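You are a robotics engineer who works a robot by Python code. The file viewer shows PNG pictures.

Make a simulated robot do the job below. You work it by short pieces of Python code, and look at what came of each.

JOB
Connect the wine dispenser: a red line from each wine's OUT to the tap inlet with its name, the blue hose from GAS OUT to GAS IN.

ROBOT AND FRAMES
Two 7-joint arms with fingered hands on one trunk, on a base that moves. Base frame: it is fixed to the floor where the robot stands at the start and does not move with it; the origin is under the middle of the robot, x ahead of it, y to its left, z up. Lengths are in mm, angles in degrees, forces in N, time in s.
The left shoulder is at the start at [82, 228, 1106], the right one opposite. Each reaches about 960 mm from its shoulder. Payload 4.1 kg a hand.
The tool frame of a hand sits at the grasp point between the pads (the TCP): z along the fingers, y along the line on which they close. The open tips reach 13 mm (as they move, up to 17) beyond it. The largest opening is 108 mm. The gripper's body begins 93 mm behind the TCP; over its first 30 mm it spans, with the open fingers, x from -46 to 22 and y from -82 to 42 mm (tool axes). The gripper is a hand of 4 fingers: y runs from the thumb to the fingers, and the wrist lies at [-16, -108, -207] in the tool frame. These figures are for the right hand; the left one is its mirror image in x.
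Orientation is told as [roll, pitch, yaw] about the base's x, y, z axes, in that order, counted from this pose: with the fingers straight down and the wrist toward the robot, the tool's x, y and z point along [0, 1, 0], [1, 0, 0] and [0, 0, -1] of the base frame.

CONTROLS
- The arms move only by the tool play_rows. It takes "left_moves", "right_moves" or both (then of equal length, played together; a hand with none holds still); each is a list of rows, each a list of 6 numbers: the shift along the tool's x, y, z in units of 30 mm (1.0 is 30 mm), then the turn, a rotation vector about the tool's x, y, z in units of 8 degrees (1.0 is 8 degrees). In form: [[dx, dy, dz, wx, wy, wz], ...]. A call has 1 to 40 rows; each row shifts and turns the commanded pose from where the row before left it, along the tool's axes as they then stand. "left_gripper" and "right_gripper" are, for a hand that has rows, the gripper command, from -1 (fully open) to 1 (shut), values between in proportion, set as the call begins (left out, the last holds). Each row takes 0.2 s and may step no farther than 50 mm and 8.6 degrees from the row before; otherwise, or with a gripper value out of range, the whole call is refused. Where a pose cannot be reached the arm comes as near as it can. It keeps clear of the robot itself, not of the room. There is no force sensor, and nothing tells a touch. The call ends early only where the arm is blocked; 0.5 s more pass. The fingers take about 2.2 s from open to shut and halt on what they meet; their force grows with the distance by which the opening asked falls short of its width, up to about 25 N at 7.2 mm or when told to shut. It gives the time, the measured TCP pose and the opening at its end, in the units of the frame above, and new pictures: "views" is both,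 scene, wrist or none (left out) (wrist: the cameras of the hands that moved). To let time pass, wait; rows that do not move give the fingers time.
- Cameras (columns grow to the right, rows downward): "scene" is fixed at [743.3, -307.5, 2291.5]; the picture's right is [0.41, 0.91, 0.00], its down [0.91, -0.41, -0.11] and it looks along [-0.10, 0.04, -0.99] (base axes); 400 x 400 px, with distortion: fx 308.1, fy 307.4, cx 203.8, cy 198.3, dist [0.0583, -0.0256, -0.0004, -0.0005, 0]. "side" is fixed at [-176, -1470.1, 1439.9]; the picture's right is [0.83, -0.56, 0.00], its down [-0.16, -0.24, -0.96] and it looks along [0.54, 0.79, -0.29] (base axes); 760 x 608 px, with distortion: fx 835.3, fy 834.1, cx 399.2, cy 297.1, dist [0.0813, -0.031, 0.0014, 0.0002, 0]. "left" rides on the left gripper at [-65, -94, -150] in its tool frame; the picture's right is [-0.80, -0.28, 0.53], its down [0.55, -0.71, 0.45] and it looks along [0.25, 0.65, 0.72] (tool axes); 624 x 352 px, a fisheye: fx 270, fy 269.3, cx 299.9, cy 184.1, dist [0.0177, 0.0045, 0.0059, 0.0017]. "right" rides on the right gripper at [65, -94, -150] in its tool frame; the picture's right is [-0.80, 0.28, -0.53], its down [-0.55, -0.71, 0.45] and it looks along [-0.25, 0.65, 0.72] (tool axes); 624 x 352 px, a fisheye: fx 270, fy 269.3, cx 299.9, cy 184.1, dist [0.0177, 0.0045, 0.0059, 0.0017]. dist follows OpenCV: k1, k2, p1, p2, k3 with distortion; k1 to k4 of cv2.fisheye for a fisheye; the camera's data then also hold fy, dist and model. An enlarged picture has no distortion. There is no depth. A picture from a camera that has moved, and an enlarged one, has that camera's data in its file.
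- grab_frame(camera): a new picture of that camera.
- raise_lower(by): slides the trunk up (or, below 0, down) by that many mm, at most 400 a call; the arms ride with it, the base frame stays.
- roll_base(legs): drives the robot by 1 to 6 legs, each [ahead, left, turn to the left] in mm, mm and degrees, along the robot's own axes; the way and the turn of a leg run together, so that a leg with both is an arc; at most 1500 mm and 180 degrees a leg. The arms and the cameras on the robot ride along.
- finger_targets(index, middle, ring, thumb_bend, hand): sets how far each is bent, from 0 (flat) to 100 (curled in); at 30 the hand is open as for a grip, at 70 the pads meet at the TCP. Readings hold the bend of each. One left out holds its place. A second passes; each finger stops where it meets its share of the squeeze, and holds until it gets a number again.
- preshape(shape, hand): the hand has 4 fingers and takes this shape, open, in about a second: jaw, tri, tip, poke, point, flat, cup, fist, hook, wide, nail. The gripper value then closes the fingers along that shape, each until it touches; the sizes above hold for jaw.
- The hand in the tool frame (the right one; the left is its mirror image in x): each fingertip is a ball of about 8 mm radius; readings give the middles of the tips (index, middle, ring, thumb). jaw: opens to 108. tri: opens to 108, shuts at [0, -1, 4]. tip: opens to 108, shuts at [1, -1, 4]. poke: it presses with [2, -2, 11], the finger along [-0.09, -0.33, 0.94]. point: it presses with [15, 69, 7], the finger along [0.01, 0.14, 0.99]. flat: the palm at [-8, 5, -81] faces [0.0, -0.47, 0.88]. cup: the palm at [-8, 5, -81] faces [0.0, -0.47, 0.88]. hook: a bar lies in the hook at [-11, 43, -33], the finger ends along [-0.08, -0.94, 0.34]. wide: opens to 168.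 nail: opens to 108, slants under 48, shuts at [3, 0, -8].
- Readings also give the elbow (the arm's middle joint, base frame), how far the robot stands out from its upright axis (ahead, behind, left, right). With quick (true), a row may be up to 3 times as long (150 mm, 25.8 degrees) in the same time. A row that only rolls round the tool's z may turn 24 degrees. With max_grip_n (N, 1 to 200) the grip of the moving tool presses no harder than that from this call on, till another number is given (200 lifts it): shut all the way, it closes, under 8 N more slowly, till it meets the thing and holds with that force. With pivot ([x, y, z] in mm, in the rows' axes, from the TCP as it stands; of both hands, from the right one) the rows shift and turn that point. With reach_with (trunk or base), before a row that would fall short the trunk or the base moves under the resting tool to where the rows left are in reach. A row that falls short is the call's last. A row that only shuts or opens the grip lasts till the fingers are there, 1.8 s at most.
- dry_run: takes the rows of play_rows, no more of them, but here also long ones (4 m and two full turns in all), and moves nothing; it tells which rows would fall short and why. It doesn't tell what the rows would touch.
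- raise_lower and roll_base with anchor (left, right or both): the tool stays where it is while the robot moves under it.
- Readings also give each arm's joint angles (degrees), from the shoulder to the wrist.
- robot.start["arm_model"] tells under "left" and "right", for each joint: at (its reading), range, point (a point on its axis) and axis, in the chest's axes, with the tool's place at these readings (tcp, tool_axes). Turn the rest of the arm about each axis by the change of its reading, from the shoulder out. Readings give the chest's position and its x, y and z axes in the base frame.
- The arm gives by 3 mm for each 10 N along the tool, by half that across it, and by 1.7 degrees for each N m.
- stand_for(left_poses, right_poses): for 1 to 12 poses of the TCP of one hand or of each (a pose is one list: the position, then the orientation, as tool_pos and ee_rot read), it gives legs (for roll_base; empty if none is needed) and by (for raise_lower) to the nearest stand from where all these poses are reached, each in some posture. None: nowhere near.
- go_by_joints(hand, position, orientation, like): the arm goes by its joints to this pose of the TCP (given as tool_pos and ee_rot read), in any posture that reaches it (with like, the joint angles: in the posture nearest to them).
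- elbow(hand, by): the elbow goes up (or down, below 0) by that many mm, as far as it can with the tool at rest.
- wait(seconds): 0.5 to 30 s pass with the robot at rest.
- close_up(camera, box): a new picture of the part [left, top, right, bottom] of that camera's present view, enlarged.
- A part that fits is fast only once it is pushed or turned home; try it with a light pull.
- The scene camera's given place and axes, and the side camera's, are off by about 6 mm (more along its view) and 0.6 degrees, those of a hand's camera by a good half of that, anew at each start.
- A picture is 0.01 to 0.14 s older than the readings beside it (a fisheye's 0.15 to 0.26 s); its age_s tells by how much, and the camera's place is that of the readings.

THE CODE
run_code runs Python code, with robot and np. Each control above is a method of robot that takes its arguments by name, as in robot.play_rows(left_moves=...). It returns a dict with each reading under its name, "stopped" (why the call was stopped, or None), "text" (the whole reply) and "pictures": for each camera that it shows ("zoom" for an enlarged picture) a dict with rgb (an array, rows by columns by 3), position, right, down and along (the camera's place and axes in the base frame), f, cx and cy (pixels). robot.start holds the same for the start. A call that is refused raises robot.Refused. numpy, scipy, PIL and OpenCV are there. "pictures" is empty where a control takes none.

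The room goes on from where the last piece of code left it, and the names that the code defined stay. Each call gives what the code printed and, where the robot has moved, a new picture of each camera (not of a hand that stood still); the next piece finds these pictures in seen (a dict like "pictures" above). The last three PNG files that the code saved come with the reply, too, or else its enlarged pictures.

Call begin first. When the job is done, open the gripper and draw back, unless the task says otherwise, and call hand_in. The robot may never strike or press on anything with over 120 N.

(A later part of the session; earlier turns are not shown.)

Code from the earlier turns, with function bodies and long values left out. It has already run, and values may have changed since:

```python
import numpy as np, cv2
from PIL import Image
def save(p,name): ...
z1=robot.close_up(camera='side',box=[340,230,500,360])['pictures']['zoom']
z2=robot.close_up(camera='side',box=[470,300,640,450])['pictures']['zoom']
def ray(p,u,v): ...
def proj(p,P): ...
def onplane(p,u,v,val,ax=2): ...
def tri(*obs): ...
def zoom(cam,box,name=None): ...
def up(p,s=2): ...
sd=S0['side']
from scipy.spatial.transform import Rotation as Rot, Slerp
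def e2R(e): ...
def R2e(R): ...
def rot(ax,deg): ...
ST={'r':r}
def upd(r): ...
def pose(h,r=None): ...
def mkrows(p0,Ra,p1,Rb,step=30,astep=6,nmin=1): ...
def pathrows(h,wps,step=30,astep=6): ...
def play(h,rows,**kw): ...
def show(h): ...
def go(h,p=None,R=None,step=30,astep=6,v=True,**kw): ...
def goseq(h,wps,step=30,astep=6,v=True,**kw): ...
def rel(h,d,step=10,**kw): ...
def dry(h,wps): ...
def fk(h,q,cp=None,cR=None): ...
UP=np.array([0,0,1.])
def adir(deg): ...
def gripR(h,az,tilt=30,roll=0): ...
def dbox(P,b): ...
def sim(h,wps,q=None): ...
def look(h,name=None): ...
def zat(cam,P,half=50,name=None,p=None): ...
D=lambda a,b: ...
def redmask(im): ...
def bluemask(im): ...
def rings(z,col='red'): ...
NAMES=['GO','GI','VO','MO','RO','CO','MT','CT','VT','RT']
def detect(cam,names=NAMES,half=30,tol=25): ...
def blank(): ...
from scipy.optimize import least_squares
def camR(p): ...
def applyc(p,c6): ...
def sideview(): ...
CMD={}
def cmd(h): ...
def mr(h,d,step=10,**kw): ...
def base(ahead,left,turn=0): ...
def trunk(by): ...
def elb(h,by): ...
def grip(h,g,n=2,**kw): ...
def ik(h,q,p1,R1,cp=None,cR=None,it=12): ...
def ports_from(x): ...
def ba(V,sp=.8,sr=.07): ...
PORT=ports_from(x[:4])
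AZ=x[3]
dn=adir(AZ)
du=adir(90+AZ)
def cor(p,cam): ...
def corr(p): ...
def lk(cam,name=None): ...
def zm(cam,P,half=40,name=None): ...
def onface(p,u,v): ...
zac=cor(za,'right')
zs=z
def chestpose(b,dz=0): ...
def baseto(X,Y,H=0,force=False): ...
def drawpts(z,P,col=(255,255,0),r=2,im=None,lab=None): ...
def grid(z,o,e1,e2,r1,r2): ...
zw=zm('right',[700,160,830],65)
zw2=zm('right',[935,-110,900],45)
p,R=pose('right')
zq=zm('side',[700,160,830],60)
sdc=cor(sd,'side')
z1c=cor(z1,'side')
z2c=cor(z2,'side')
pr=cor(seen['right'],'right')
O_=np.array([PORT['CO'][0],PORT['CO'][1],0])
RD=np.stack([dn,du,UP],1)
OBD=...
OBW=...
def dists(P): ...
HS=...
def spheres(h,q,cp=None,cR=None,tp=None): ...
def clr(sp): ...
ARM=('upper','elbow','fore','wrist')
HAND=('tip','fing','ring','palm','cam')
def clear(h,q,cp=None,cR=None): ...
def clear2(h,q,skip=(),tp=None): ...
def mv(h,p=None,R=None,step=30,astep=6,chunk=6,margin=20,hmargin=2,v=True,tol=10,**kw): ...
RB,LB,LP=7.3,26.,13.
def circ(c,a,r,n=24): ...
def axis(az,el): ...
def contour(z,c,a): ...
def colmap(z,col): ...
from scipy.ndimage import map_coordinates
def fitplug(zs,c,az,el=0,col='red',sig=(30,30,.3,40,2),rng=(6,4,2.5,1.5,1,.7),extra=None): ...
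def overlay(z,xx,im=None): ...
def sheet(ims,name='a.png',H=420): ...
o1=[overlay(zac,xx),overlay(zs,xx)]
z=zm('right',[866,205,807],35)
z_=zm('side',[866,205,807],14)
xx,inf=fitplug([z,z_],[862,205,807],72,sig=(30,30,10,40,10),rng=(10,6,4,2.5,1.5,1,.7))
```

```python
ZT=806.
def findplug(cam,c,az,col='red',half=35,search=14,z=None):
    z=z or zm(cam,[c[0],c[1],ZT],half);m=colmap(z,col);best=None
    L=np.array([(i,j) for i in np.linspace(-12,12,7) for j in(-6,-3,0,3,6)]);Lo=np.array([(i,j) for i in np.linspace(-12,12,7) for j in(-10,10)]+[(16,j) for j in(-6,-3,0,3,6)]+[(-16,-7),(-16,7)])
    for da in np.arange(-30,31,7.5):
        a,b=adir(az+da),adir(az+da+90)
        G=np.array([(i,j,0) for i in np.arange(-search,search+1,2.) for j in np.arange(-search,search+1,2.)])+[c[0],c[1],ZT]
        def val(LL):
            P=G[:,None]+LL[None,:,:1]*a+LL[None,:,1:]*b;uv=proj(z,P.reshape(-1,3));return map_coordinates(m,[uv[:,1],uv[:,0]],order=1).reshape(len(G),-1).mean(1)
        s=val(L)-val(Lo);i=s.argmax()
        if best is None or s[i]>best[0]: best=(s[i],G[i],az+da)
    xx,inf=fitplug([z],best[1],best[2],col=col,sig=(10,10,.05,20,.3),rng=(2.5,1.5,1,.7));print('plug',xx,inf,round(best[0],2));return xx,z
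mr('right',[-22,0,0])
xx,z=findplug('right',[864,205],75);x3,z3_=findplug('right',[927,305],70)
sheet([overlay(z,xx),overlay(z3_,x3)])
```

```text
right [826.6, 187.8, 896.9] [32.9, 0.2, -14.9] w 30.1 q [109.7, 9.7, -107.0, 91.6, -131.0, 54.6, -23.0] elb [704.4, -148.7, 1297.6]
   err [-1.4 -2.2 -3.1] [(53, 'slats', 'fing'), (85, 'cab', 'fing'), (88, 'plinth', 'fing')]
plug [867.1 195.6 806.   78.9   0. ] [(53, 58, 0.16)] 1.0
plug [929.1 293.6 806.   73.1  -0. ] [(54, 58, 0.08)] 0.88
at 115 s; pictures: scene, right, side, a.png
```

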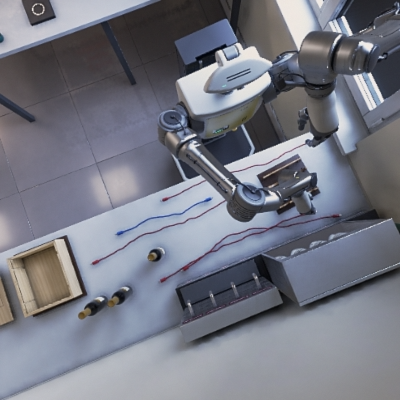

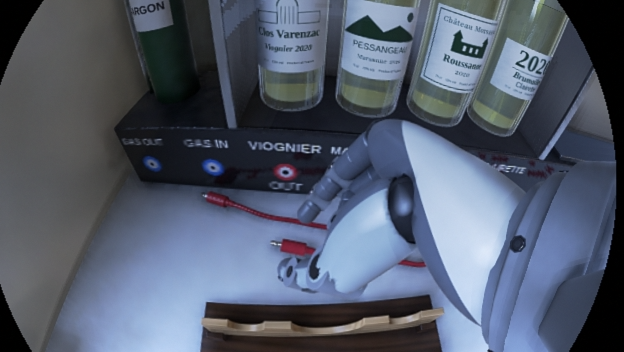

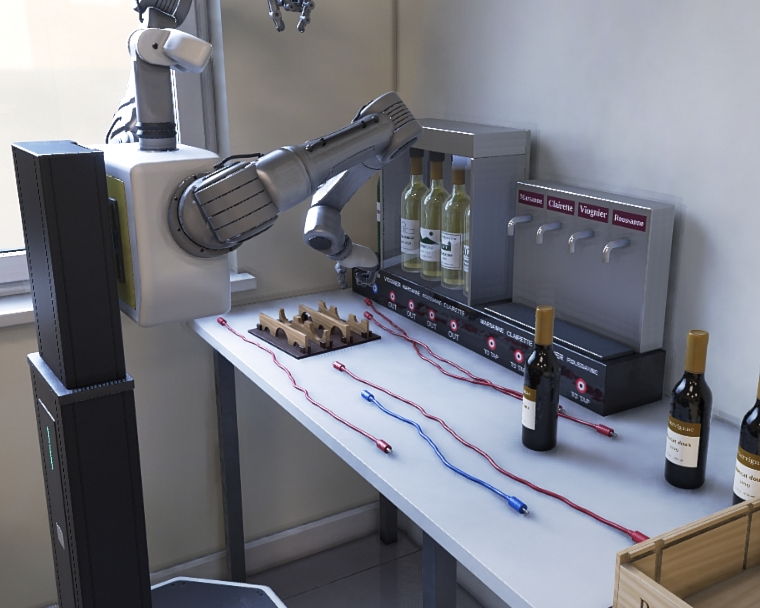

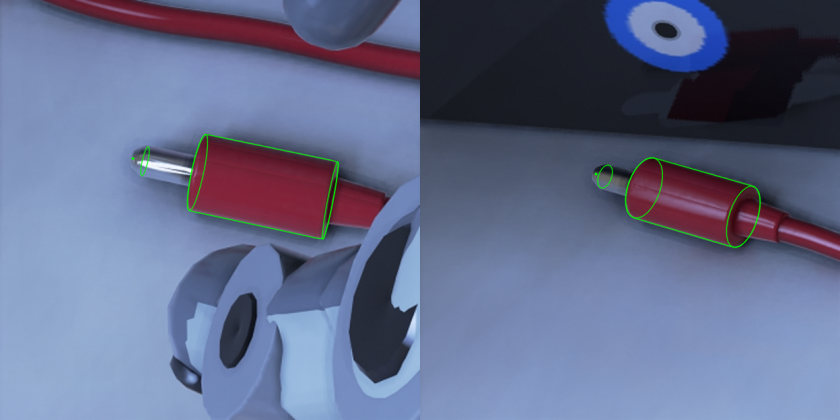

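```python
PC=np.array([0,-.8,3.8])
OBD['table']=([-455,-1300,760],[300,517,798.5])
def adapt(h,g=.4):
    p,R=cmd(h);pm,Rm=pose(h);CMD[h]=(p+g*(pm-p),R@Rot.from_rotvec(g*Rot.from_matrix(R.T@Rm).as_rotvec()).as_matrix())
def ma(h,p=None,R=None,g=.4,**kw):
    r=mv(h,p,R,**kw);adapt(h,g);return r
def tcp_for(h,xx,tilt=33,back=3,dz=1.3):
    R=gripR(h,xx[3],tilt);return xx[:3]-adir(xx[3])*back+UP*dz-R@PC,R
adapt('right',.8);grip('right',.5)
p,R=tcp_for('right',xx)
ma('right',p+UP*50,R,step=15);ma('right',p+UP*20,R,step=10);ma('right',p+UP*6,R,step=5);mv('right',p,R,step=3,hmargin=0)
z=zm('right',xx[:3],35);z_=zm('side',xx[:3],16)
xb,inf=fitplug([z],xx[:3],xx[3],sig=(10,10,.05,20,.3),rng=(2.5,1.5,1,.7));print(xb,inf)
sheet([overlay(z,xb),z_['rgb']],H=500)
```

```text
right w 25.6 [0.9, 20.5, 3.6] [-0.6, -19.6, 2.9]
right [866.5, 194.3, 860.6] [32.8, 0.1, -11.1] w 26.4 q [104.9, 8.2, -109.7, 82.2, -133.3, 46.2, -29.4] elb [707.1, -147.0, 1261.2]
   err [-0.4  3.9  0.1] [(42, 'cab', 'fing'), (42, 'plinth', 'fing'), (46, 'slats', 'fing')]
right [866.0, 190.6, 832.7] [32.8, 0.0, -11.2] w 26.4 q [101.6, 6.9, -110.5, 80.9, -136.9, 46.5, -27.7] elb [713.2, -145.2, 1237.6]
   err [-0.9  0.2  2.2] [(32, 'slats', 'fing'), (35, 'rbase', 'fing'), (35, 'table', 'fing')]
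right [866.9, 189.4, 815.6] [33.3, 0.0, -11.3] w 26.4 q [99.5, 6.2, -110.9, 79.6, -139.3, 46.2, -26.7] elb [714.8, -143.2, 1222.1]
   err [ 0.  -1.  -0.9] [(18, 'table', 'fing'), (24, 'rbase', 'fing'), (25, 'slats', 'fing')]
right [867.6, 191.2, 813.2] [33.4, 0.1, -11.2] w 27.0 q [99.2, 6.0, -110.9, 79.1, -139.3, 46.0, -26.8] elb [714.2, -146.8, 1219.6]
   err [0.7 0.8 2.7] [(16, 'table', 'fing'), (23, 'rbase', 'fing'), (25, 'slats', 'fing')]
[868.7 195.5 806.   79.1  -0. ] [(52, 58, 0.09)]
at 120 s; pictures: scene, right, side, a.png
```

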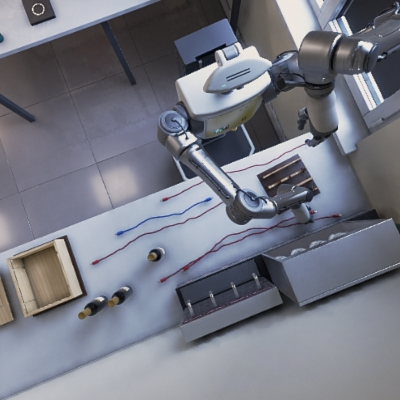

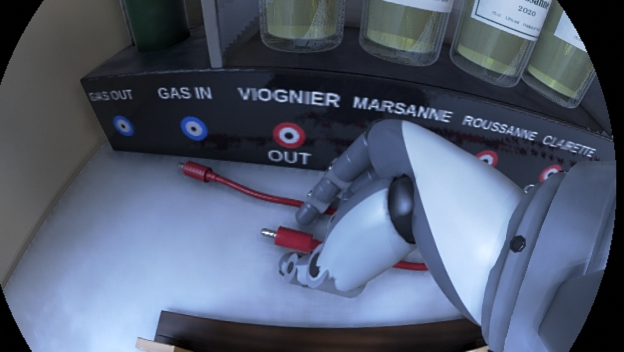

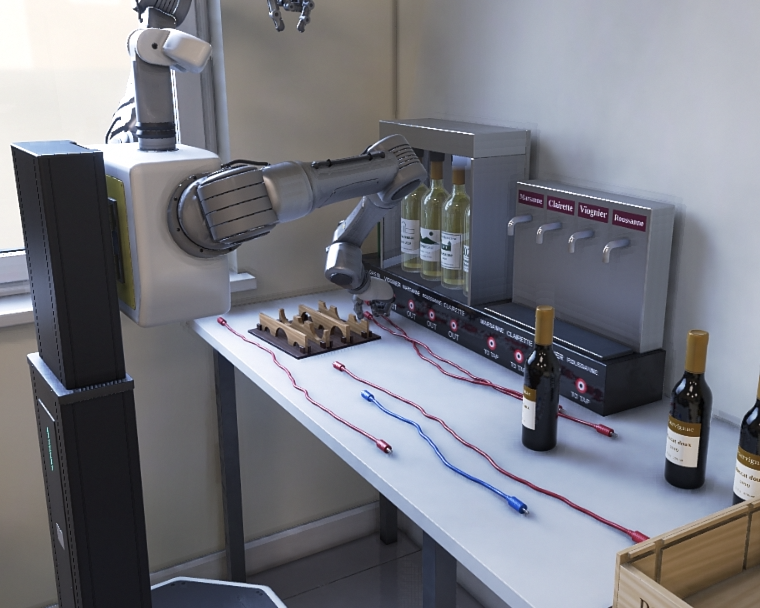

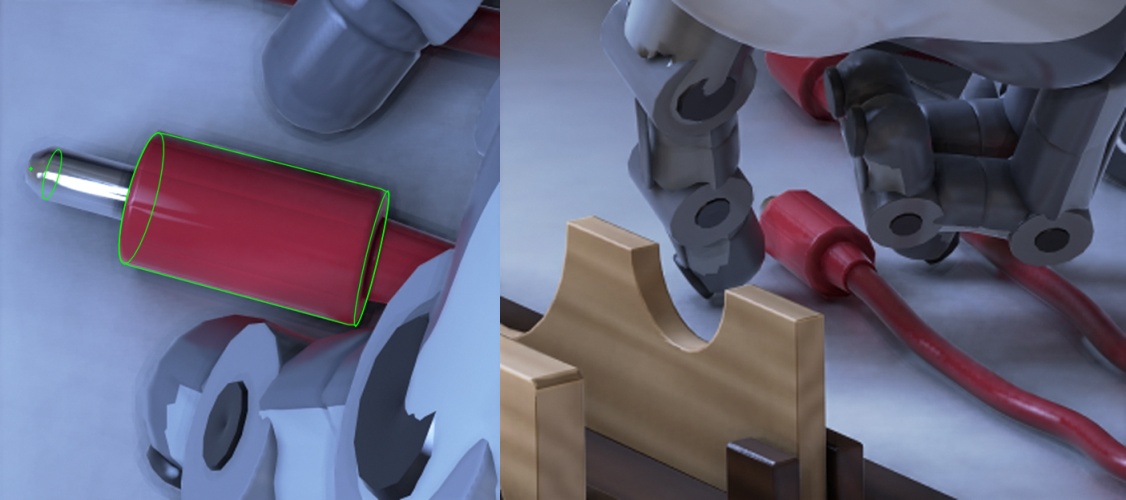

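```python
ZT=807.5
mr('right',[0,0,1.8],step=2,hmargin=0)
grip('right',1,n=5)
z0=zm('right',xx[:3],35);z0_=zm('side',xx[:3],16)
mr('right',[0,0,16],step=4);mr('right',[0,-5,24],step=8)
print(ST['r']['right_fingertips'])
def inhand(h,back=3,cams=None,col='red',az=None,el=0,half=35,name='a.png',c=None,rng=(4,2.5,1.5,1,.7)):
    p,R=pose(h);s=1 if h=='right' else -1
    ft=np.array(ST['r'][h+'_fingertips']);m=p+R@((ft[0]+ft[3])/2)
    a=R@HELD[h][1];c=p+R@HELD[h][0]
    zs=[zm(k,c+a*5,half if k!='side' else 14) for k in (cams or [h,'side'])]
    ex=lambda y:np.array([(y[:3]-m-((y[:3]-m)@axis(*y[3:5]))*axis(*y[3:5]))@R[:,1]/1.])
    y,inf=fitplug(zs,c,np.degrees(np.arctan2(a[1],a[0])),np.degrees(np.arcsin(a[2])),col,sig=(4,4,4,10,10),rng=rng,extra=ex)
    HELD[h]=(R.T@(y[:3]-p),R.T@axis(*y[3:]))
    a=axis(*y[3:]);upv=np.cross(R[:,1],a);upv*=np.sign(upv[2])
    print('plug',y,inf,'rel pinch (along,y,up)',np.array([(y[:3]-m)@a,(y[:3]-m)@R[:,1],(y[:3]-m)@upv]),'tilt %.1f skew %.1f'%(np.degrees(np.arcsin(HELD[h][1][2])),np.degrees(np.arcsin(HELD[h][1][1]))))
    if name: sheet([overlay(z,y) for z in zs],name)
    return y,zs
HELD={}
def sethold(h,tilt=33,back=3):
    s=1 if h=='right' else -1;t=np.radians(tilt);a=np.array([s*np.cos(t),0,np.sin(t)]);u=np.array([s*np.sin(t),0,-np.cos(t)]);HELD[h]=(PC+a*back-u*2,a)
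sethold('right');sheet([z0['rgb'],z0_['rgb']],'b.png');y,zs=inhand('right')
```

```text
right [866.4, 191.8, 814.4] [33.3, 0.0, -11.0] w 23.7 q [99.4, 6.0, -110.9, 79.1, -139.2, 45.8, -27.2] elb [716.1, -143.0, 1222.1]
   err [-0.5  1.4  2.1] [(17, 'table', 'fing'), (23, 'rbase', 'fing'), (25, 'slats', 'fing')]
right w 4.0 [2.3, 8.9, 5.3] [0.4, -13.2, 2.5]
right [866.8, 192.5, 827.0] [33.1, -0.2, -10.7] w 5.3 q [100.7, 6.8, -110.4, 80.7, -138.5, 46.4, -27.5] elb [717.2, -147.2, 1230.5]
   err [-0.1  2.1 -1.3] [(29, 'table', 'fing'), (30, 'slats', 'fing'), (31, 'rbase', 'fing')]
right [866.6, 184.8, 851.2] [33.2, -0.3, -10.8] w 5.3 q [104.1, 8.8, -110.5, 83.4, -136.0, 46.0, -27.3] elb [714.3, -151.0, 1256.5]
   err [-0.3 -0.6 -1.1] [(42, 'cab', 'fing'), (42, 'plinth', 'fing'), (42, 'slats', 'fing')]
[[1.6, 9.5, 4.9], [-9.3, -2.2, -64.0], [-27.1, -3.4, -72.0], [-0.2, -13.9, 4.2]]
plug [866.3 190.9 843.9  84.1   1.6] [(36, 58, 0.12), (22, 58, 0.05)] rel pinch (along,y,up) [ 2.6  0.7 -3.9] tilt 31.4 skew -4.8
at 126 s; pictures: scene, right, side, b.png, a.png
```

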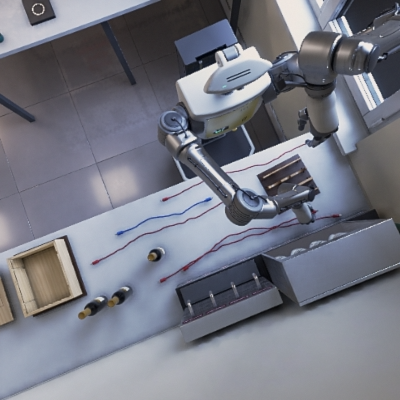

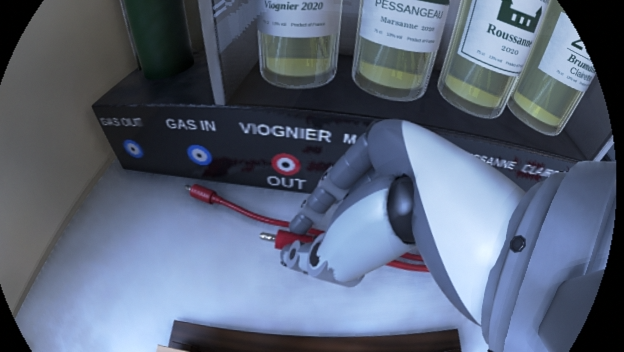

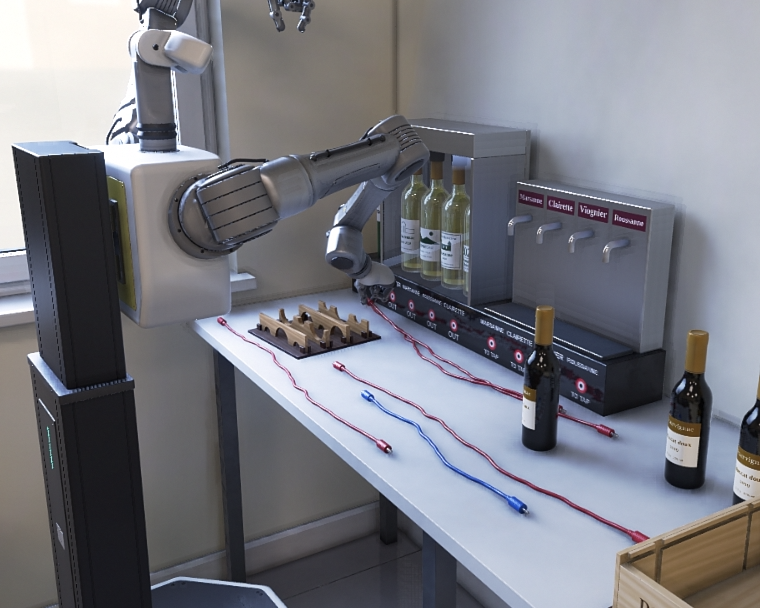

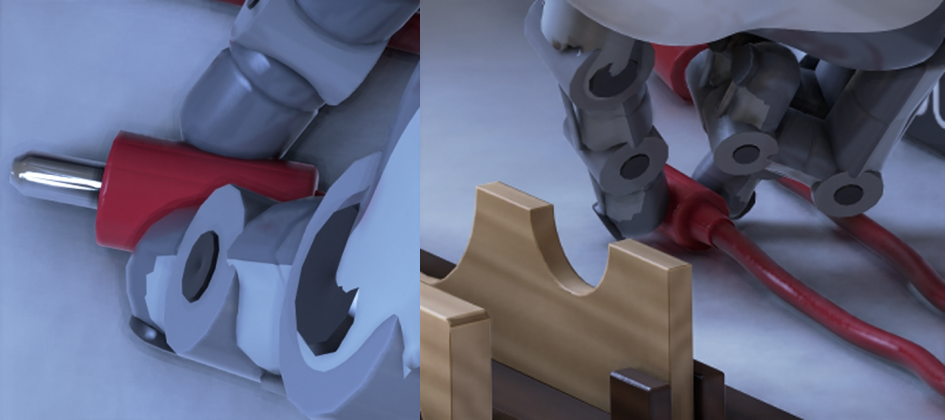

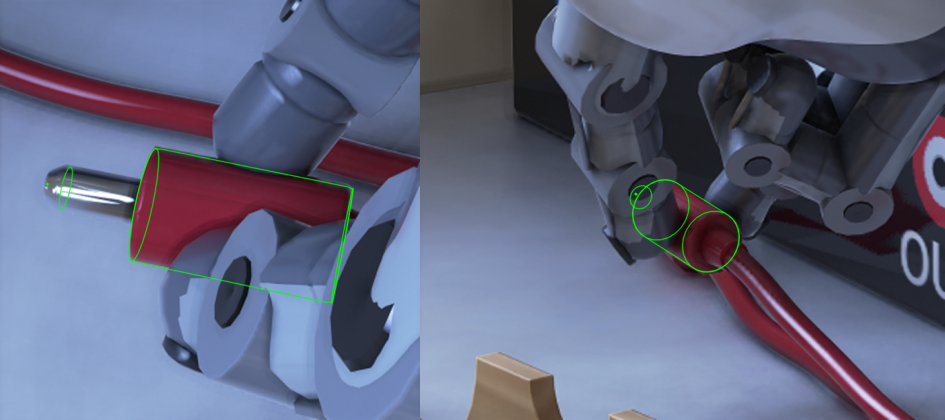

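```python
def toolfor(h,c,a,roll=0):
    ct,at=HELD[h];a=np.array(a,float)
    yt=np.array([0,1.,0]);yt=yt-at*(yt@at);yt/=np.linalg.norm(yt)
    yw=np.cross(a,UP);yw/=np.linalg.norm(yw)
    if h=='left': yw=-yw
    yw=rot(a,roll if h=='right' else -roll)@yw
    R=np.stack([a,yw,np.cross(a,yw)],1)@np.stack([at,yt,np.cross(at,yt)],1).T
    return np.array(c)-R@ct,R
def atport(h,n,gap,roll=20,off=(0,0)): return toolfor(h,PORT[n]-dn*(26+gap)+du*off[0]+UP*off[1],dn,roll)
ma('right',*toolfor('right',[870,120,870],adir(55),5),step=20)
ma('right',*toolfor('right',[880,40,860],adir(10),15),step=20)
ma('right',*atport('right','RO',20),step=10)
upd(robot.wait(seconds=1));y,zs=inhand('right');print(ST['r']['right_fingertips'])
sheet([zm('right',PORT['RO']-dn*25,45)['rgb'],zm('side',PORT['RO']-dn*25,25)['rgb']],'b.png',500)
```

```text
right [869.2, 115.3, 877.4] [31.2, 4.6, -39.8] w 3.8 q [105.7, 12.2, -107.6, 86.8, -120.5, 64.9, -16.4] elb [712.9, -169.9, 1274.8]
   err [1.2 1.  0.1] [(46, 'plinth', 'fing'), (47, 'cab', 'fing'), (61, 'slats', 'ring')]
right [873.3, 35.6, 867.3] [30.1, 14.9, -85.1] w 4.7 q [99.8, 14.2, -103.4, 80.2, -104.7, 81.7, 8.4] elb [721.7, -191.6, 1240.6]
   err [-1.5 -0.5  0.4] [(51, 'slats', 'ring'), (55, 'plinth', 'fing'), (57, 'cab', 'fing')]
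right [887.3, 30.0, 845.2] [29.8, 20.1, -98.0] w 4.7 q [95.7, 13.3, -102.2, 73.8, -102.7, 81.6, 15.9] elb [726.2, -195.6, 1214.7]
   err [ 0.2  2.1 -0.1] [(39, 'table', 'fing'), (46, 'plinth', 'fing'), (47, 'cab', 'cam')]
plug [890.2  30.9 836.6  -3.6   1.2] [(33, 58, 0.11), (13, 58, 0.14)] rel pinch (along,y,up) [ 0.3  3.2 -6. ] tilt 30.0 skew -4.5
[[2.0, 9.8, 4.3], [-9.3, -2.2, -64.0], [-27.0, -4.2, -70.4], [-0.1, -13.0, 2.8]]
at 132 s; pictures: scene, right, side, a.png, b.png
```

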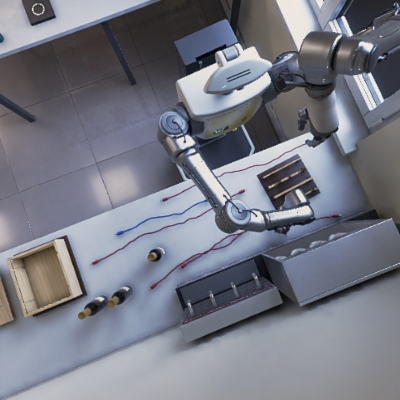

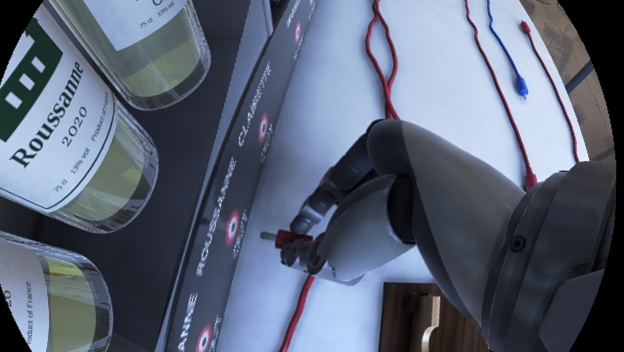

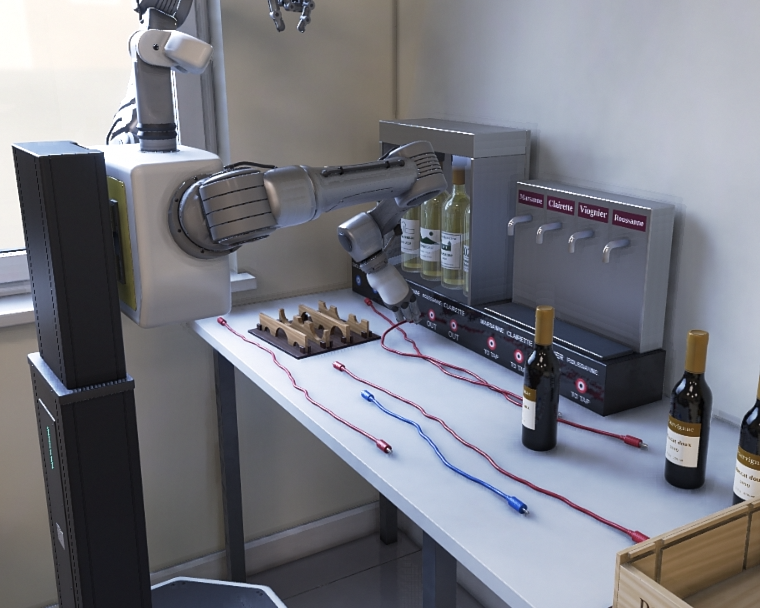

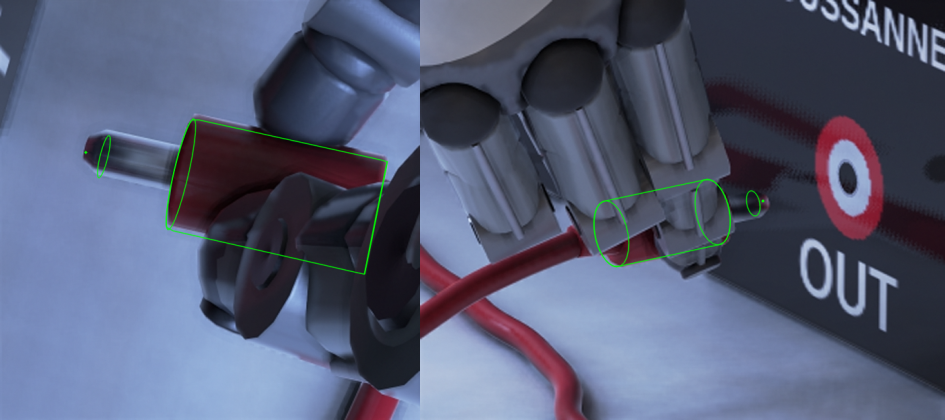

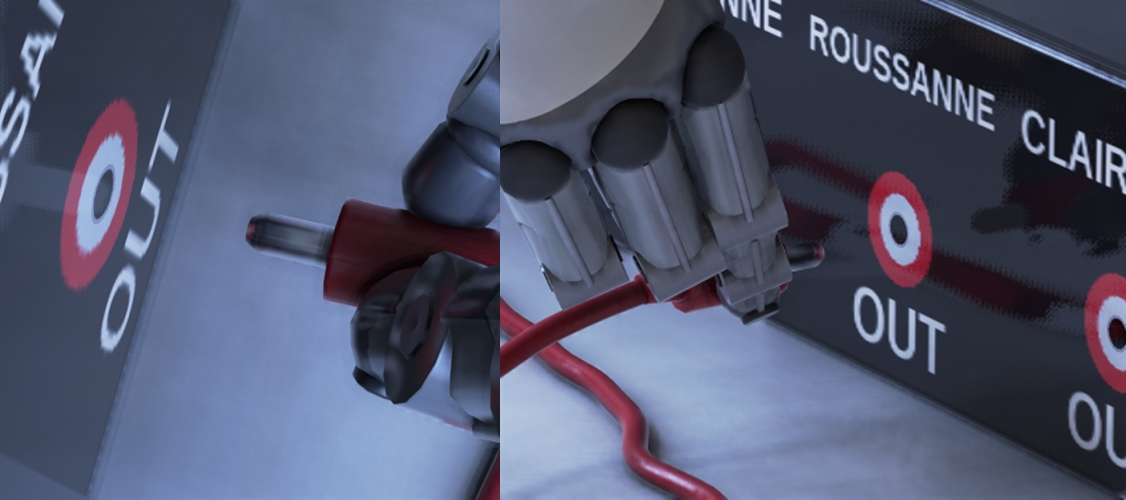

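```python
def refine(cam,names=NAMES):
    p=lk(cam);H,W=p['rgb'].shape[:2];obs=[]
    near=sorted(names,key=lambda n:np.linalg.norm(PORT[n]-p['position']))[:5]
    for n in near:
        u,v=proj(p,PORT[n])[0];d=PORT[n]-p['position']
        if not(12<u<W-12 and 12<v<H-12) or d@p['along']/np.linalg.norm(d)<.45: continue
        z=zm(cam,PORT[n],32 if cam!='side' else 14)
        for ci,co,ax in rings(z,'blue' if n[0]=='G' else 'red'):
            o,dd=ray(z,*co)
            pc=proj(z,circ(PORT[n],dn,14.,36));E=cv2.fitEllipse(pc.astype(np.float32));bias=np.array(E[0])-proj(z,PORT[n])[0]
            if np.linalg.norm(np.cross(PORT[n]-o,dd))<5 and np.linalg.norm(ci-co)<.035*ax[1] and abs(ax[1]/max(E[1])-1)<.12: obs.append((n,ray(z,*(co-bias))[1]))
    o=p['position']
    def res(e): return np.concatenate([e/np.array([.8]*3+[.06]*3)]+[np.cross(PORT[n]-o-e[:3],Rot.from_rotvec(np.radians(e[3:])).apply(d))/.15 for n,d in obs])
    e=least_squares(res,np.zeros(6),loss='soft_l1').x;print('refine',cam,[n for n,d in obs],e[:3]);return e
def shift(z,e):
    q=dict(z);dR=Rot.from_rotvec(np.radians(e[3:])).as_matrix();q['position']=z['position']+e[:3]
    for k in('right','down','along'): q[k]=dR@z[k]
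    return q
def aim(h,n,cams=None,col=None,name='a.png',rng=(2.5,1.5,1,.7),wy=1.5):
    col=col or ('blue' if n[0]=='G' else 'red');cams=cams or [h,'side']
    E={k:(refine(k) if k!='side' else np.zeros(6)) for k in cams}
    p,R=pose(h);p=p+E[h][:3];ft=np.array(ST['r'][h+'_fingertips']);m=p+R@((ft[0]+ft[3])/2)
    a=R@HELD[h][1];c=p+R@HELD[h][0]
    zs=[shift(zm(k,c+a*18,35 if k!='side' else 13),E[k]) for k in cams]
    ex=lambda y:np.array([(y[:3]-m-((y[:3]-m)@axis(*y[3:5]))*axis(*y[3:5]))@R[:,1]/wy])
    y,inf=fitplug(zs,c,np.degrees(np.arctan2(a[1],a[0])),np.degrees(np.arcsin(a[2])),col,sig=(3,3,3,6,6),rng=rng,extra=ex)
    report(h,n,y,p,R,m,inf)
    sheet([drawpts(z,[PORT[n]],(255,255,0),2,overlay(z,y)) for z in zs],name,520);AIM.update(zs=zs,y=y,p=p,R=R,m=m);return y
AIM={}
def report(h,n,y,p,R,m,inf=''):
    a=axis(*y[3:]);HELD[h]=(R.T@(y[:3]-p),R.T@a);CMD[h]=(p,cmd(h)[1]);upv=np.cross(R[:,1],a);upv*=np.sign(upv[2])
    print('tip-port (n,u,z)',(y[:3]+a*26-PORT[n])@RD,'daz %.1f el %.1f'%(y[3]-AZ,y[4]),inf,'rel pinch',np.array([(y[:3]-m)@a,(y[:3]-m)@R[:,1],(y[:3]-m)@upv]))
y=aim('right','RO',name='b.png')
mv('right',*atport('right','RO',5),step=5);upd(robot.wait(seconds=.5));y=aim('right','RO')
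```

```text
refine right ['CO'] [ 0.8  1.3 -0.3]
tip-port (n,u,z) [-22.1   0.8  -1.9] daz -0.5 el 1.5 [(24, 58, 0.13), (11, 58, 0.11)] rel pinch [ 0.2  3.3 -6.2]
right [904.7, 26.8, 848.1] [28.5, 20.1, -97.9] w 4.7 q [95.3, 13.8, -101.6, 70.4, -101.7, 80.9, 10.9] elb [725.9, -199.6, 1213.4]
   err [-0.4 -2.4  0.5] [(25, 'cab', 'cam'), (28, 'plinth', 'fing'), (42, 'table', 'fing')]
refine right [] [0. 0. 0.]
tip-port (n,u,z) [-5.5 -0.4  0.4] daz 0.8 el -0.2 [(26, 58, 0.11), (9, 58, 0.08)] rel pinch [ 0.   1.7 -6.9]
at 134 s; pictures: scene, right, side, b.png, a.png
```

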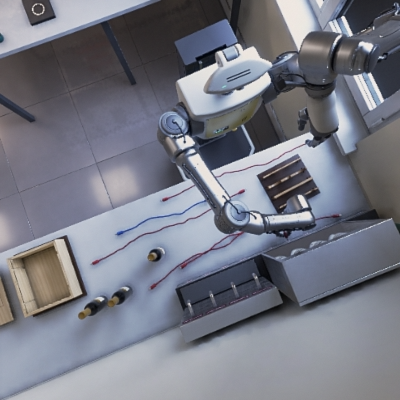

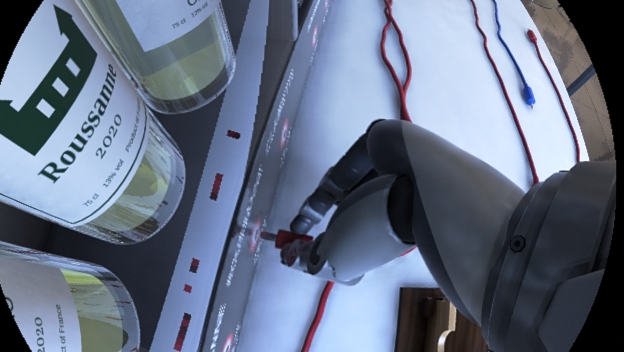

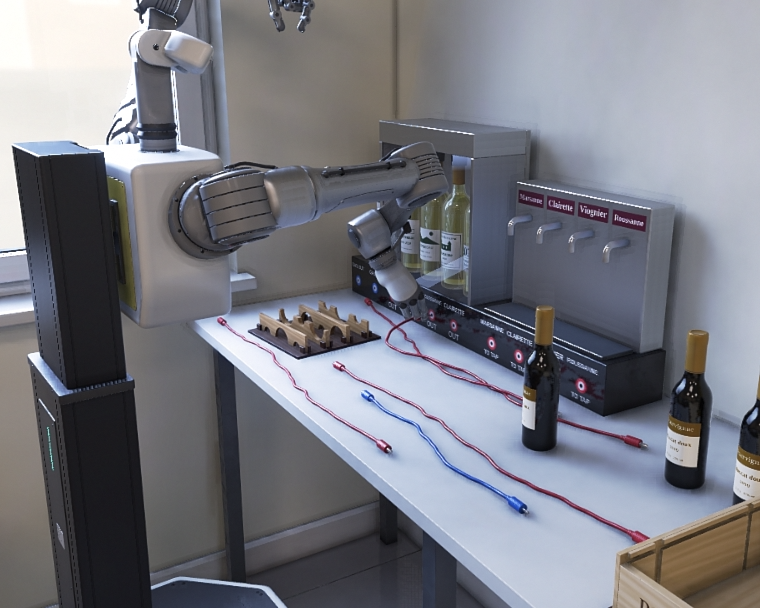

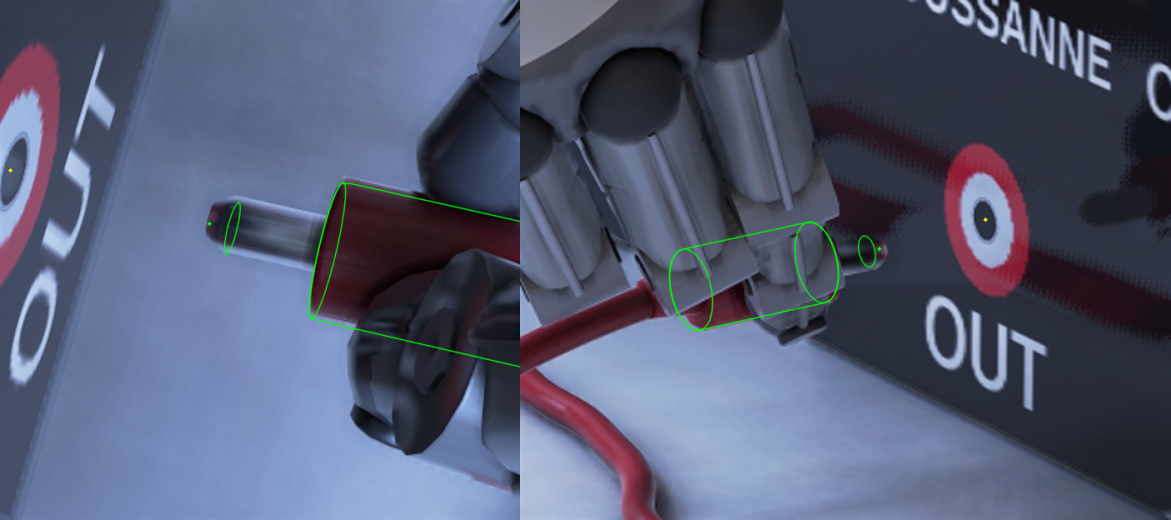

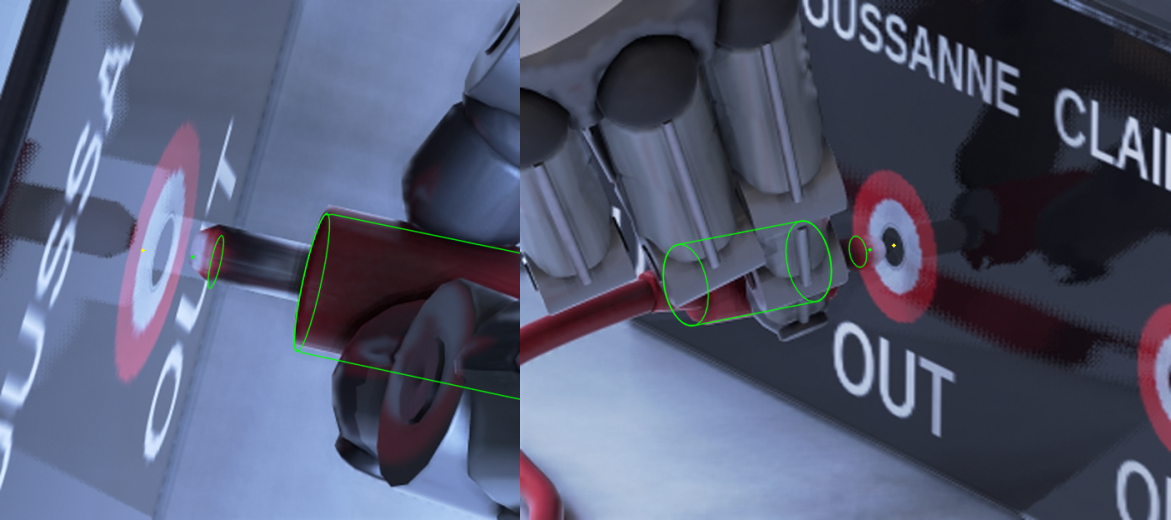

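```python
def peek(h,n,name='a.png',cams=None,H=460):
    sheet([zm(k,PORT[n]-dn*14,38 if k!='side' else 13)['rgb'] for k in (cams or [h,'side'])],name,H)
mr('right',du*.7+dn*2,step=2,v=False)
mr('right',dn*8,step=2);peek('right','RO','b.png')
mr('right',dn*7,step=2);peek('right','RO');print(ST['r']['right_fingertips'])
```

```text
right [912.4, 26.9, 847.3] [28.6, 20.1, -97.9] w 4.7 q [95.0, 13.6, -101.6, 68.6, -101.7, 80.5, 9.3] elb [726.4, -196.6, 1211.7]
   err [-2.3  0.1 -0.9] [(18, 'cab', 'cam'), (20, 'plinth', 'fing'), (41, 'table', 'fing')]
right [920.9, 26.8, 849.3] [28.4, 20.1, -97.9] w 0.5 q [94.9, 13.4, -101.5, 66.7, -101.4, 80.4, 7.7] elb [724.7, -197.9, 1212.1]
   err [-0.8  0.3  1.1] [(9, 'cab', 'cam'), (12, 'plinth', 'fing'), (43, 'table', 'fing')]
[[1.8, 5.9, 4.3], [-9.1, -4.0, -55.4], [-26.9, -5.9, -64.0], [1.6, -6.6, 3.0]]
at 138 s; pictures: scene, right, side, b.png, a.png
```

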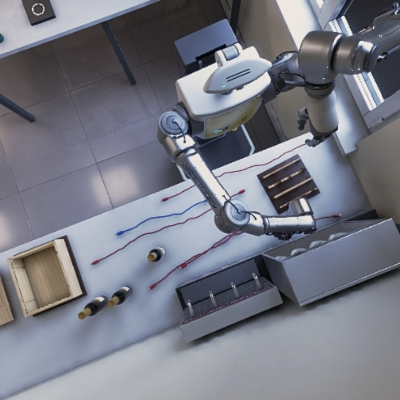

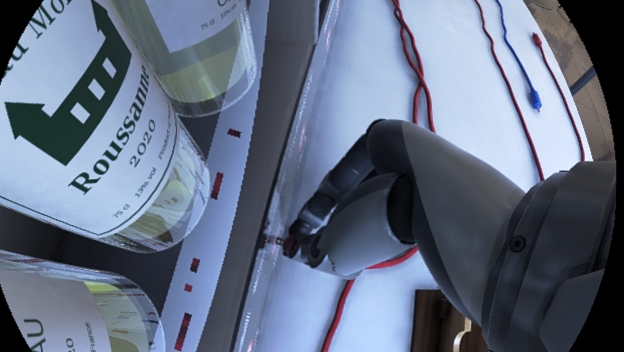

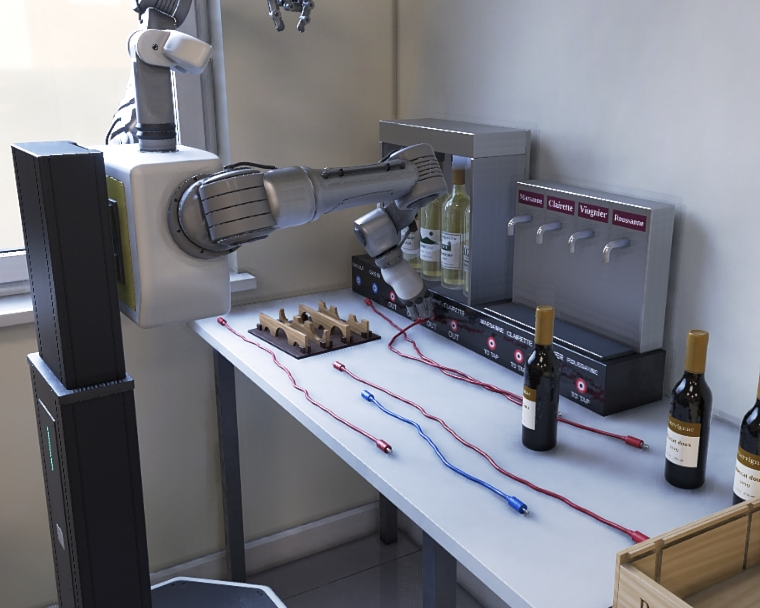

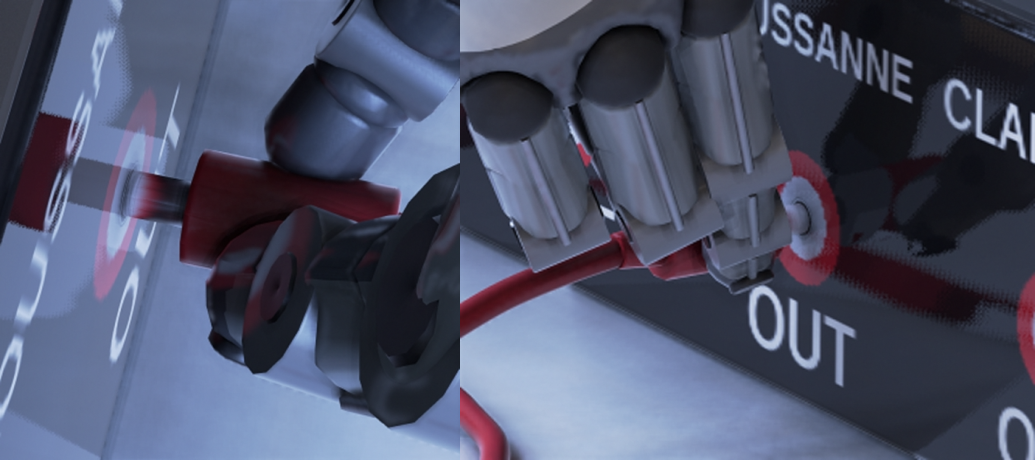

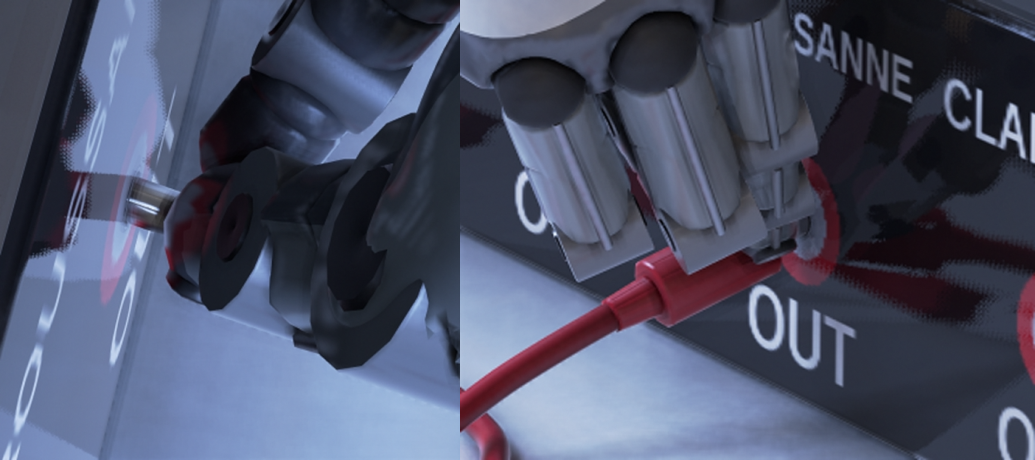

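```python
mr('right',-dn*4+UP*5,step=2,v=False)
grip('right',.45,n=4)
mr('right',-dn*10+UP*3,step=4)
zs=[zm(k,PORT['RO']-dn*18,40 if k!='side' else 14) for k in ['right','side']]
sheet([z['rgb'] for z in zs],'a.png',520)
```

```text
right w 31.2 [-0.4, 21.5, 4.9] [-1.8, -23.1, 3.4]
right [909.0, 25.7, 856.4] [28.6, 20.0, -97.8] w 31.2 q [95.8, 14.2, -101.3, 70.0, -101.2, 81.3, 9.9] elb [725.6, -199.7, 1217.4]
   err [ 1.3 -1.5  0.2] [(21, 'cab', 'cam'), (24, 'plinth', 'fing'), (50, 'table', 'fing')]
at 141 s; pictures: scene, right, side, a.png
```

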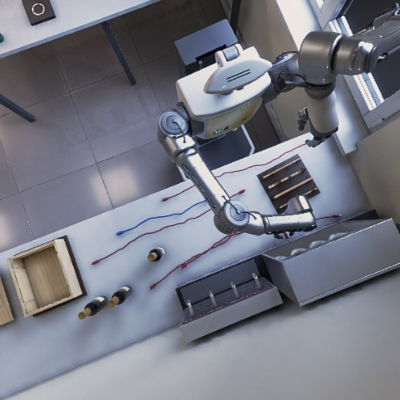

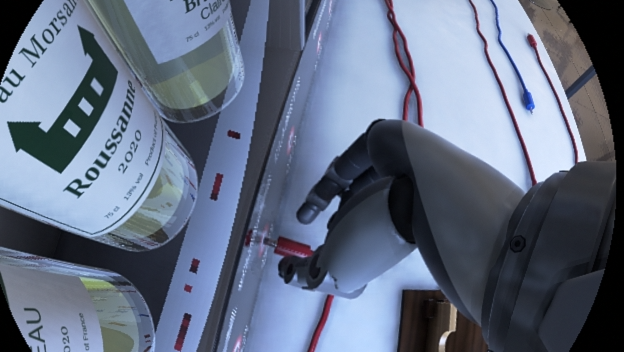

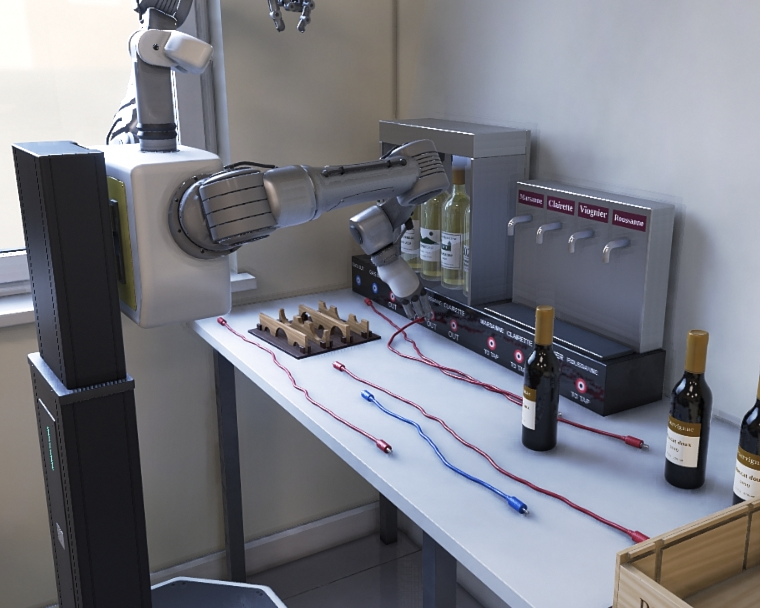

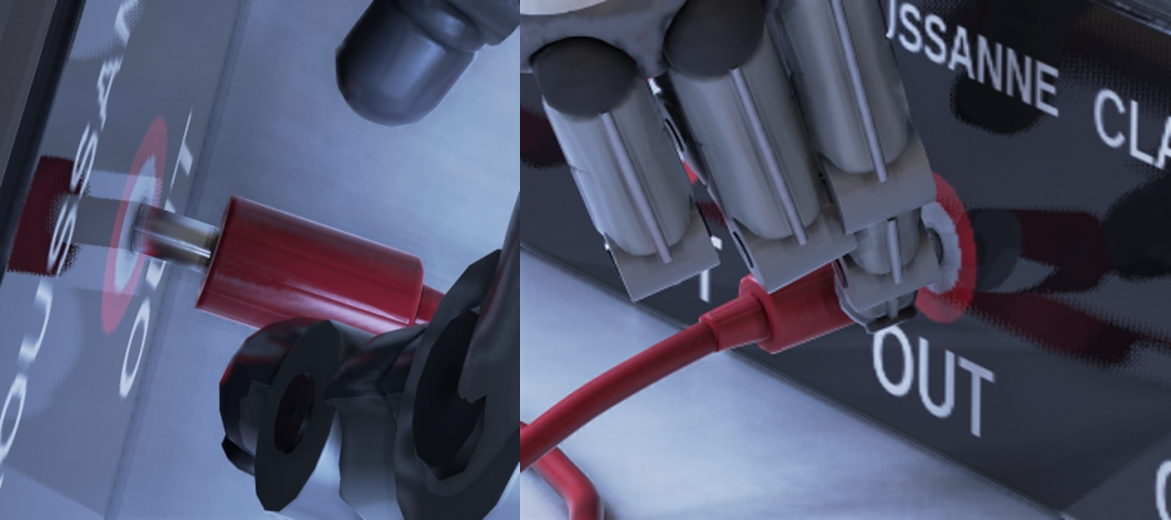

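```python
y,inf=fitplug(zs,PORT['RO']-dn*22-UP*3,AZ-5,8,sig=(3,3,3,10,10),rng=(4,2.5,1.5,1,.7))
print(y,inf,(y[:3]+26*axis(*y[3:])-PORT['RO'])@RD);sheet([overlay(z,y) for z in zs],'b.png')
a=axis(*y[3:]);R=gripR('right',AZ,33,10)
p=y[:3]-a*4-R@PC-UP*.5
adapt('right',.5)
mv('right',p,R,step=3,astep=3)
z=zm('right',y[:3],40);z_=zm('side',y[:3],14);sheet([z['rgb'],z_['rgb']],'a.png')
```

```text
[914.7  32.3 832.9  -6.8  10. ] [(40, 58, 0.19), (14, 58, 0.05)] [ 1.1  0.8 -1.3]
right [907.8, 31.0, 833.6] [32.8, 10.0, -93.1] w 31.2 q [96.0, 6.7, -106.1, 64.7, -104.7, 85.5, 8.1] elb [716.6, -152.0, 1200.9]
   err [-0.9 -0.6 -1.1] [(25, 'plinth', 'fing'), (27, 'cab', 'fing'), (32, 'table', 'fing')]
at 144 s; pictures: scene, right, side, b.png, a.png
```

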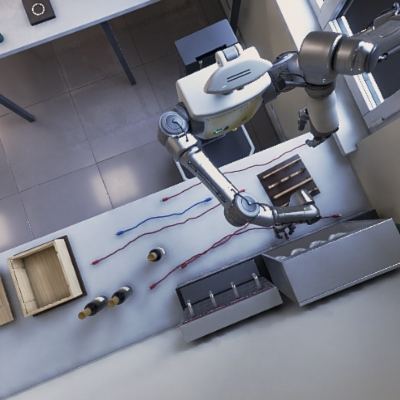

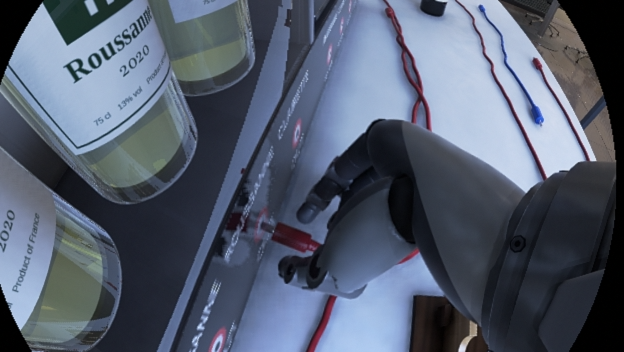

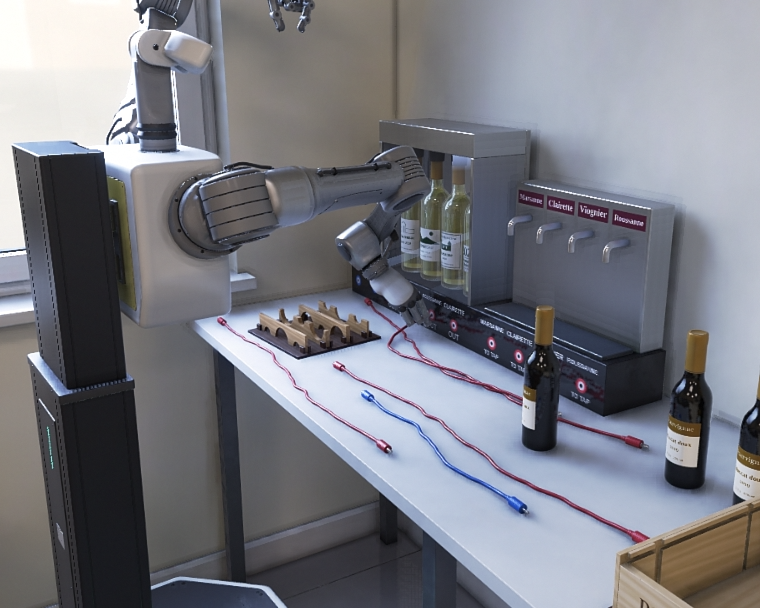

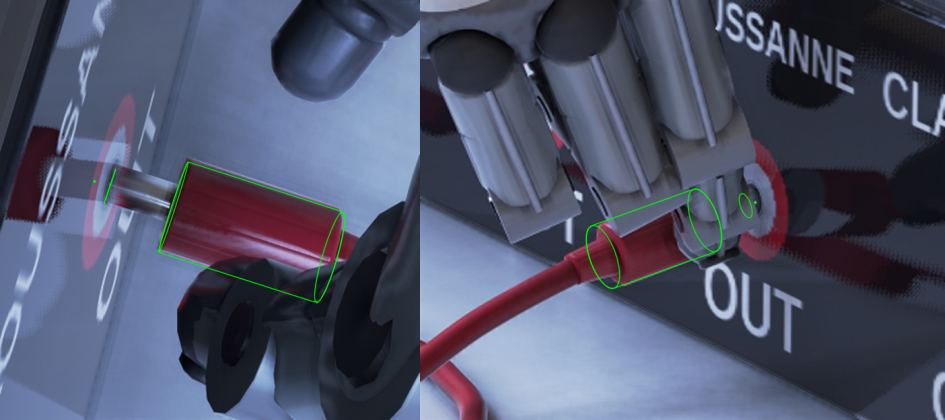

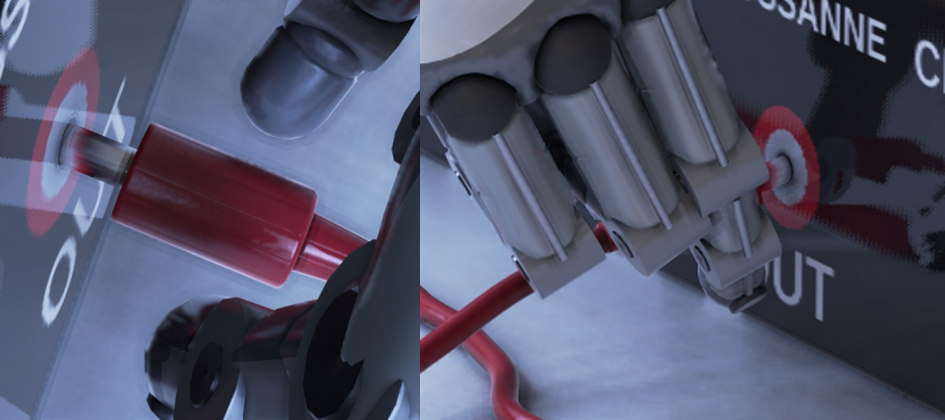

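```python
grip('right',.6,n=3);grip('right',1,n=5)
p,R=cmd('right');HELD['right']=(R.T@(y[:3]-p),R.T@axis(*y[3:]))
y2=aim('right','RO',name='b.png')
mv('right',*atport('right','RO',-2.5,roll=10),step=1.5,astep=2)
y2=aim('right','RO');print(ST['r']['right_fingertips'])
```

```text
right w 19.7 [0.1, 19.1, 5.2] [-0.7, -20.3, 3.9]
right w 8.7 [0.8, 11.5, 3.9] [-0.5, -12.9, 2.4]
refine right [] [0. 0. 0.]
tip-port (n,u,z) [ 0.9 -0.5 -1.9] daz -2.4 el 11.4 [(30, 58, 0.07), (6, 58, 0.09)] rel pinch [ 4.8  1.  -0.4]
right [910.5, 30.6, 841.1] [20.9, 10.0, -92.9] w 8.2 q [95.0, 8.7, -102.5, 59.3, -97.8, 86.6, -7.4] elb [723.2, -167.3, 1201.6]
   err [ 1.1  0.7 -0.9] [(1, 'cab', 'cam'), (19, 'plinth', 'fing'), (40, 'table', 'fing')]
refine right [] [0. 0. 0.]
tip-port (n,u,z) [ 5.  -1.3 -1.1] daz -2.3 el -0.1 [(15, 58, 0.09), (10, 58, 0.12)] rel pinch [ 6.4  2.1 -0.4]
[[0.8, 11.5, 3.9], [-8.9, -3.4, -63.4], [-27.5, -4.0, -70.7], [-0.5, -12.9, 2.4]]
at 149 s; pictures: scene, right, side, b.png, a.png
```

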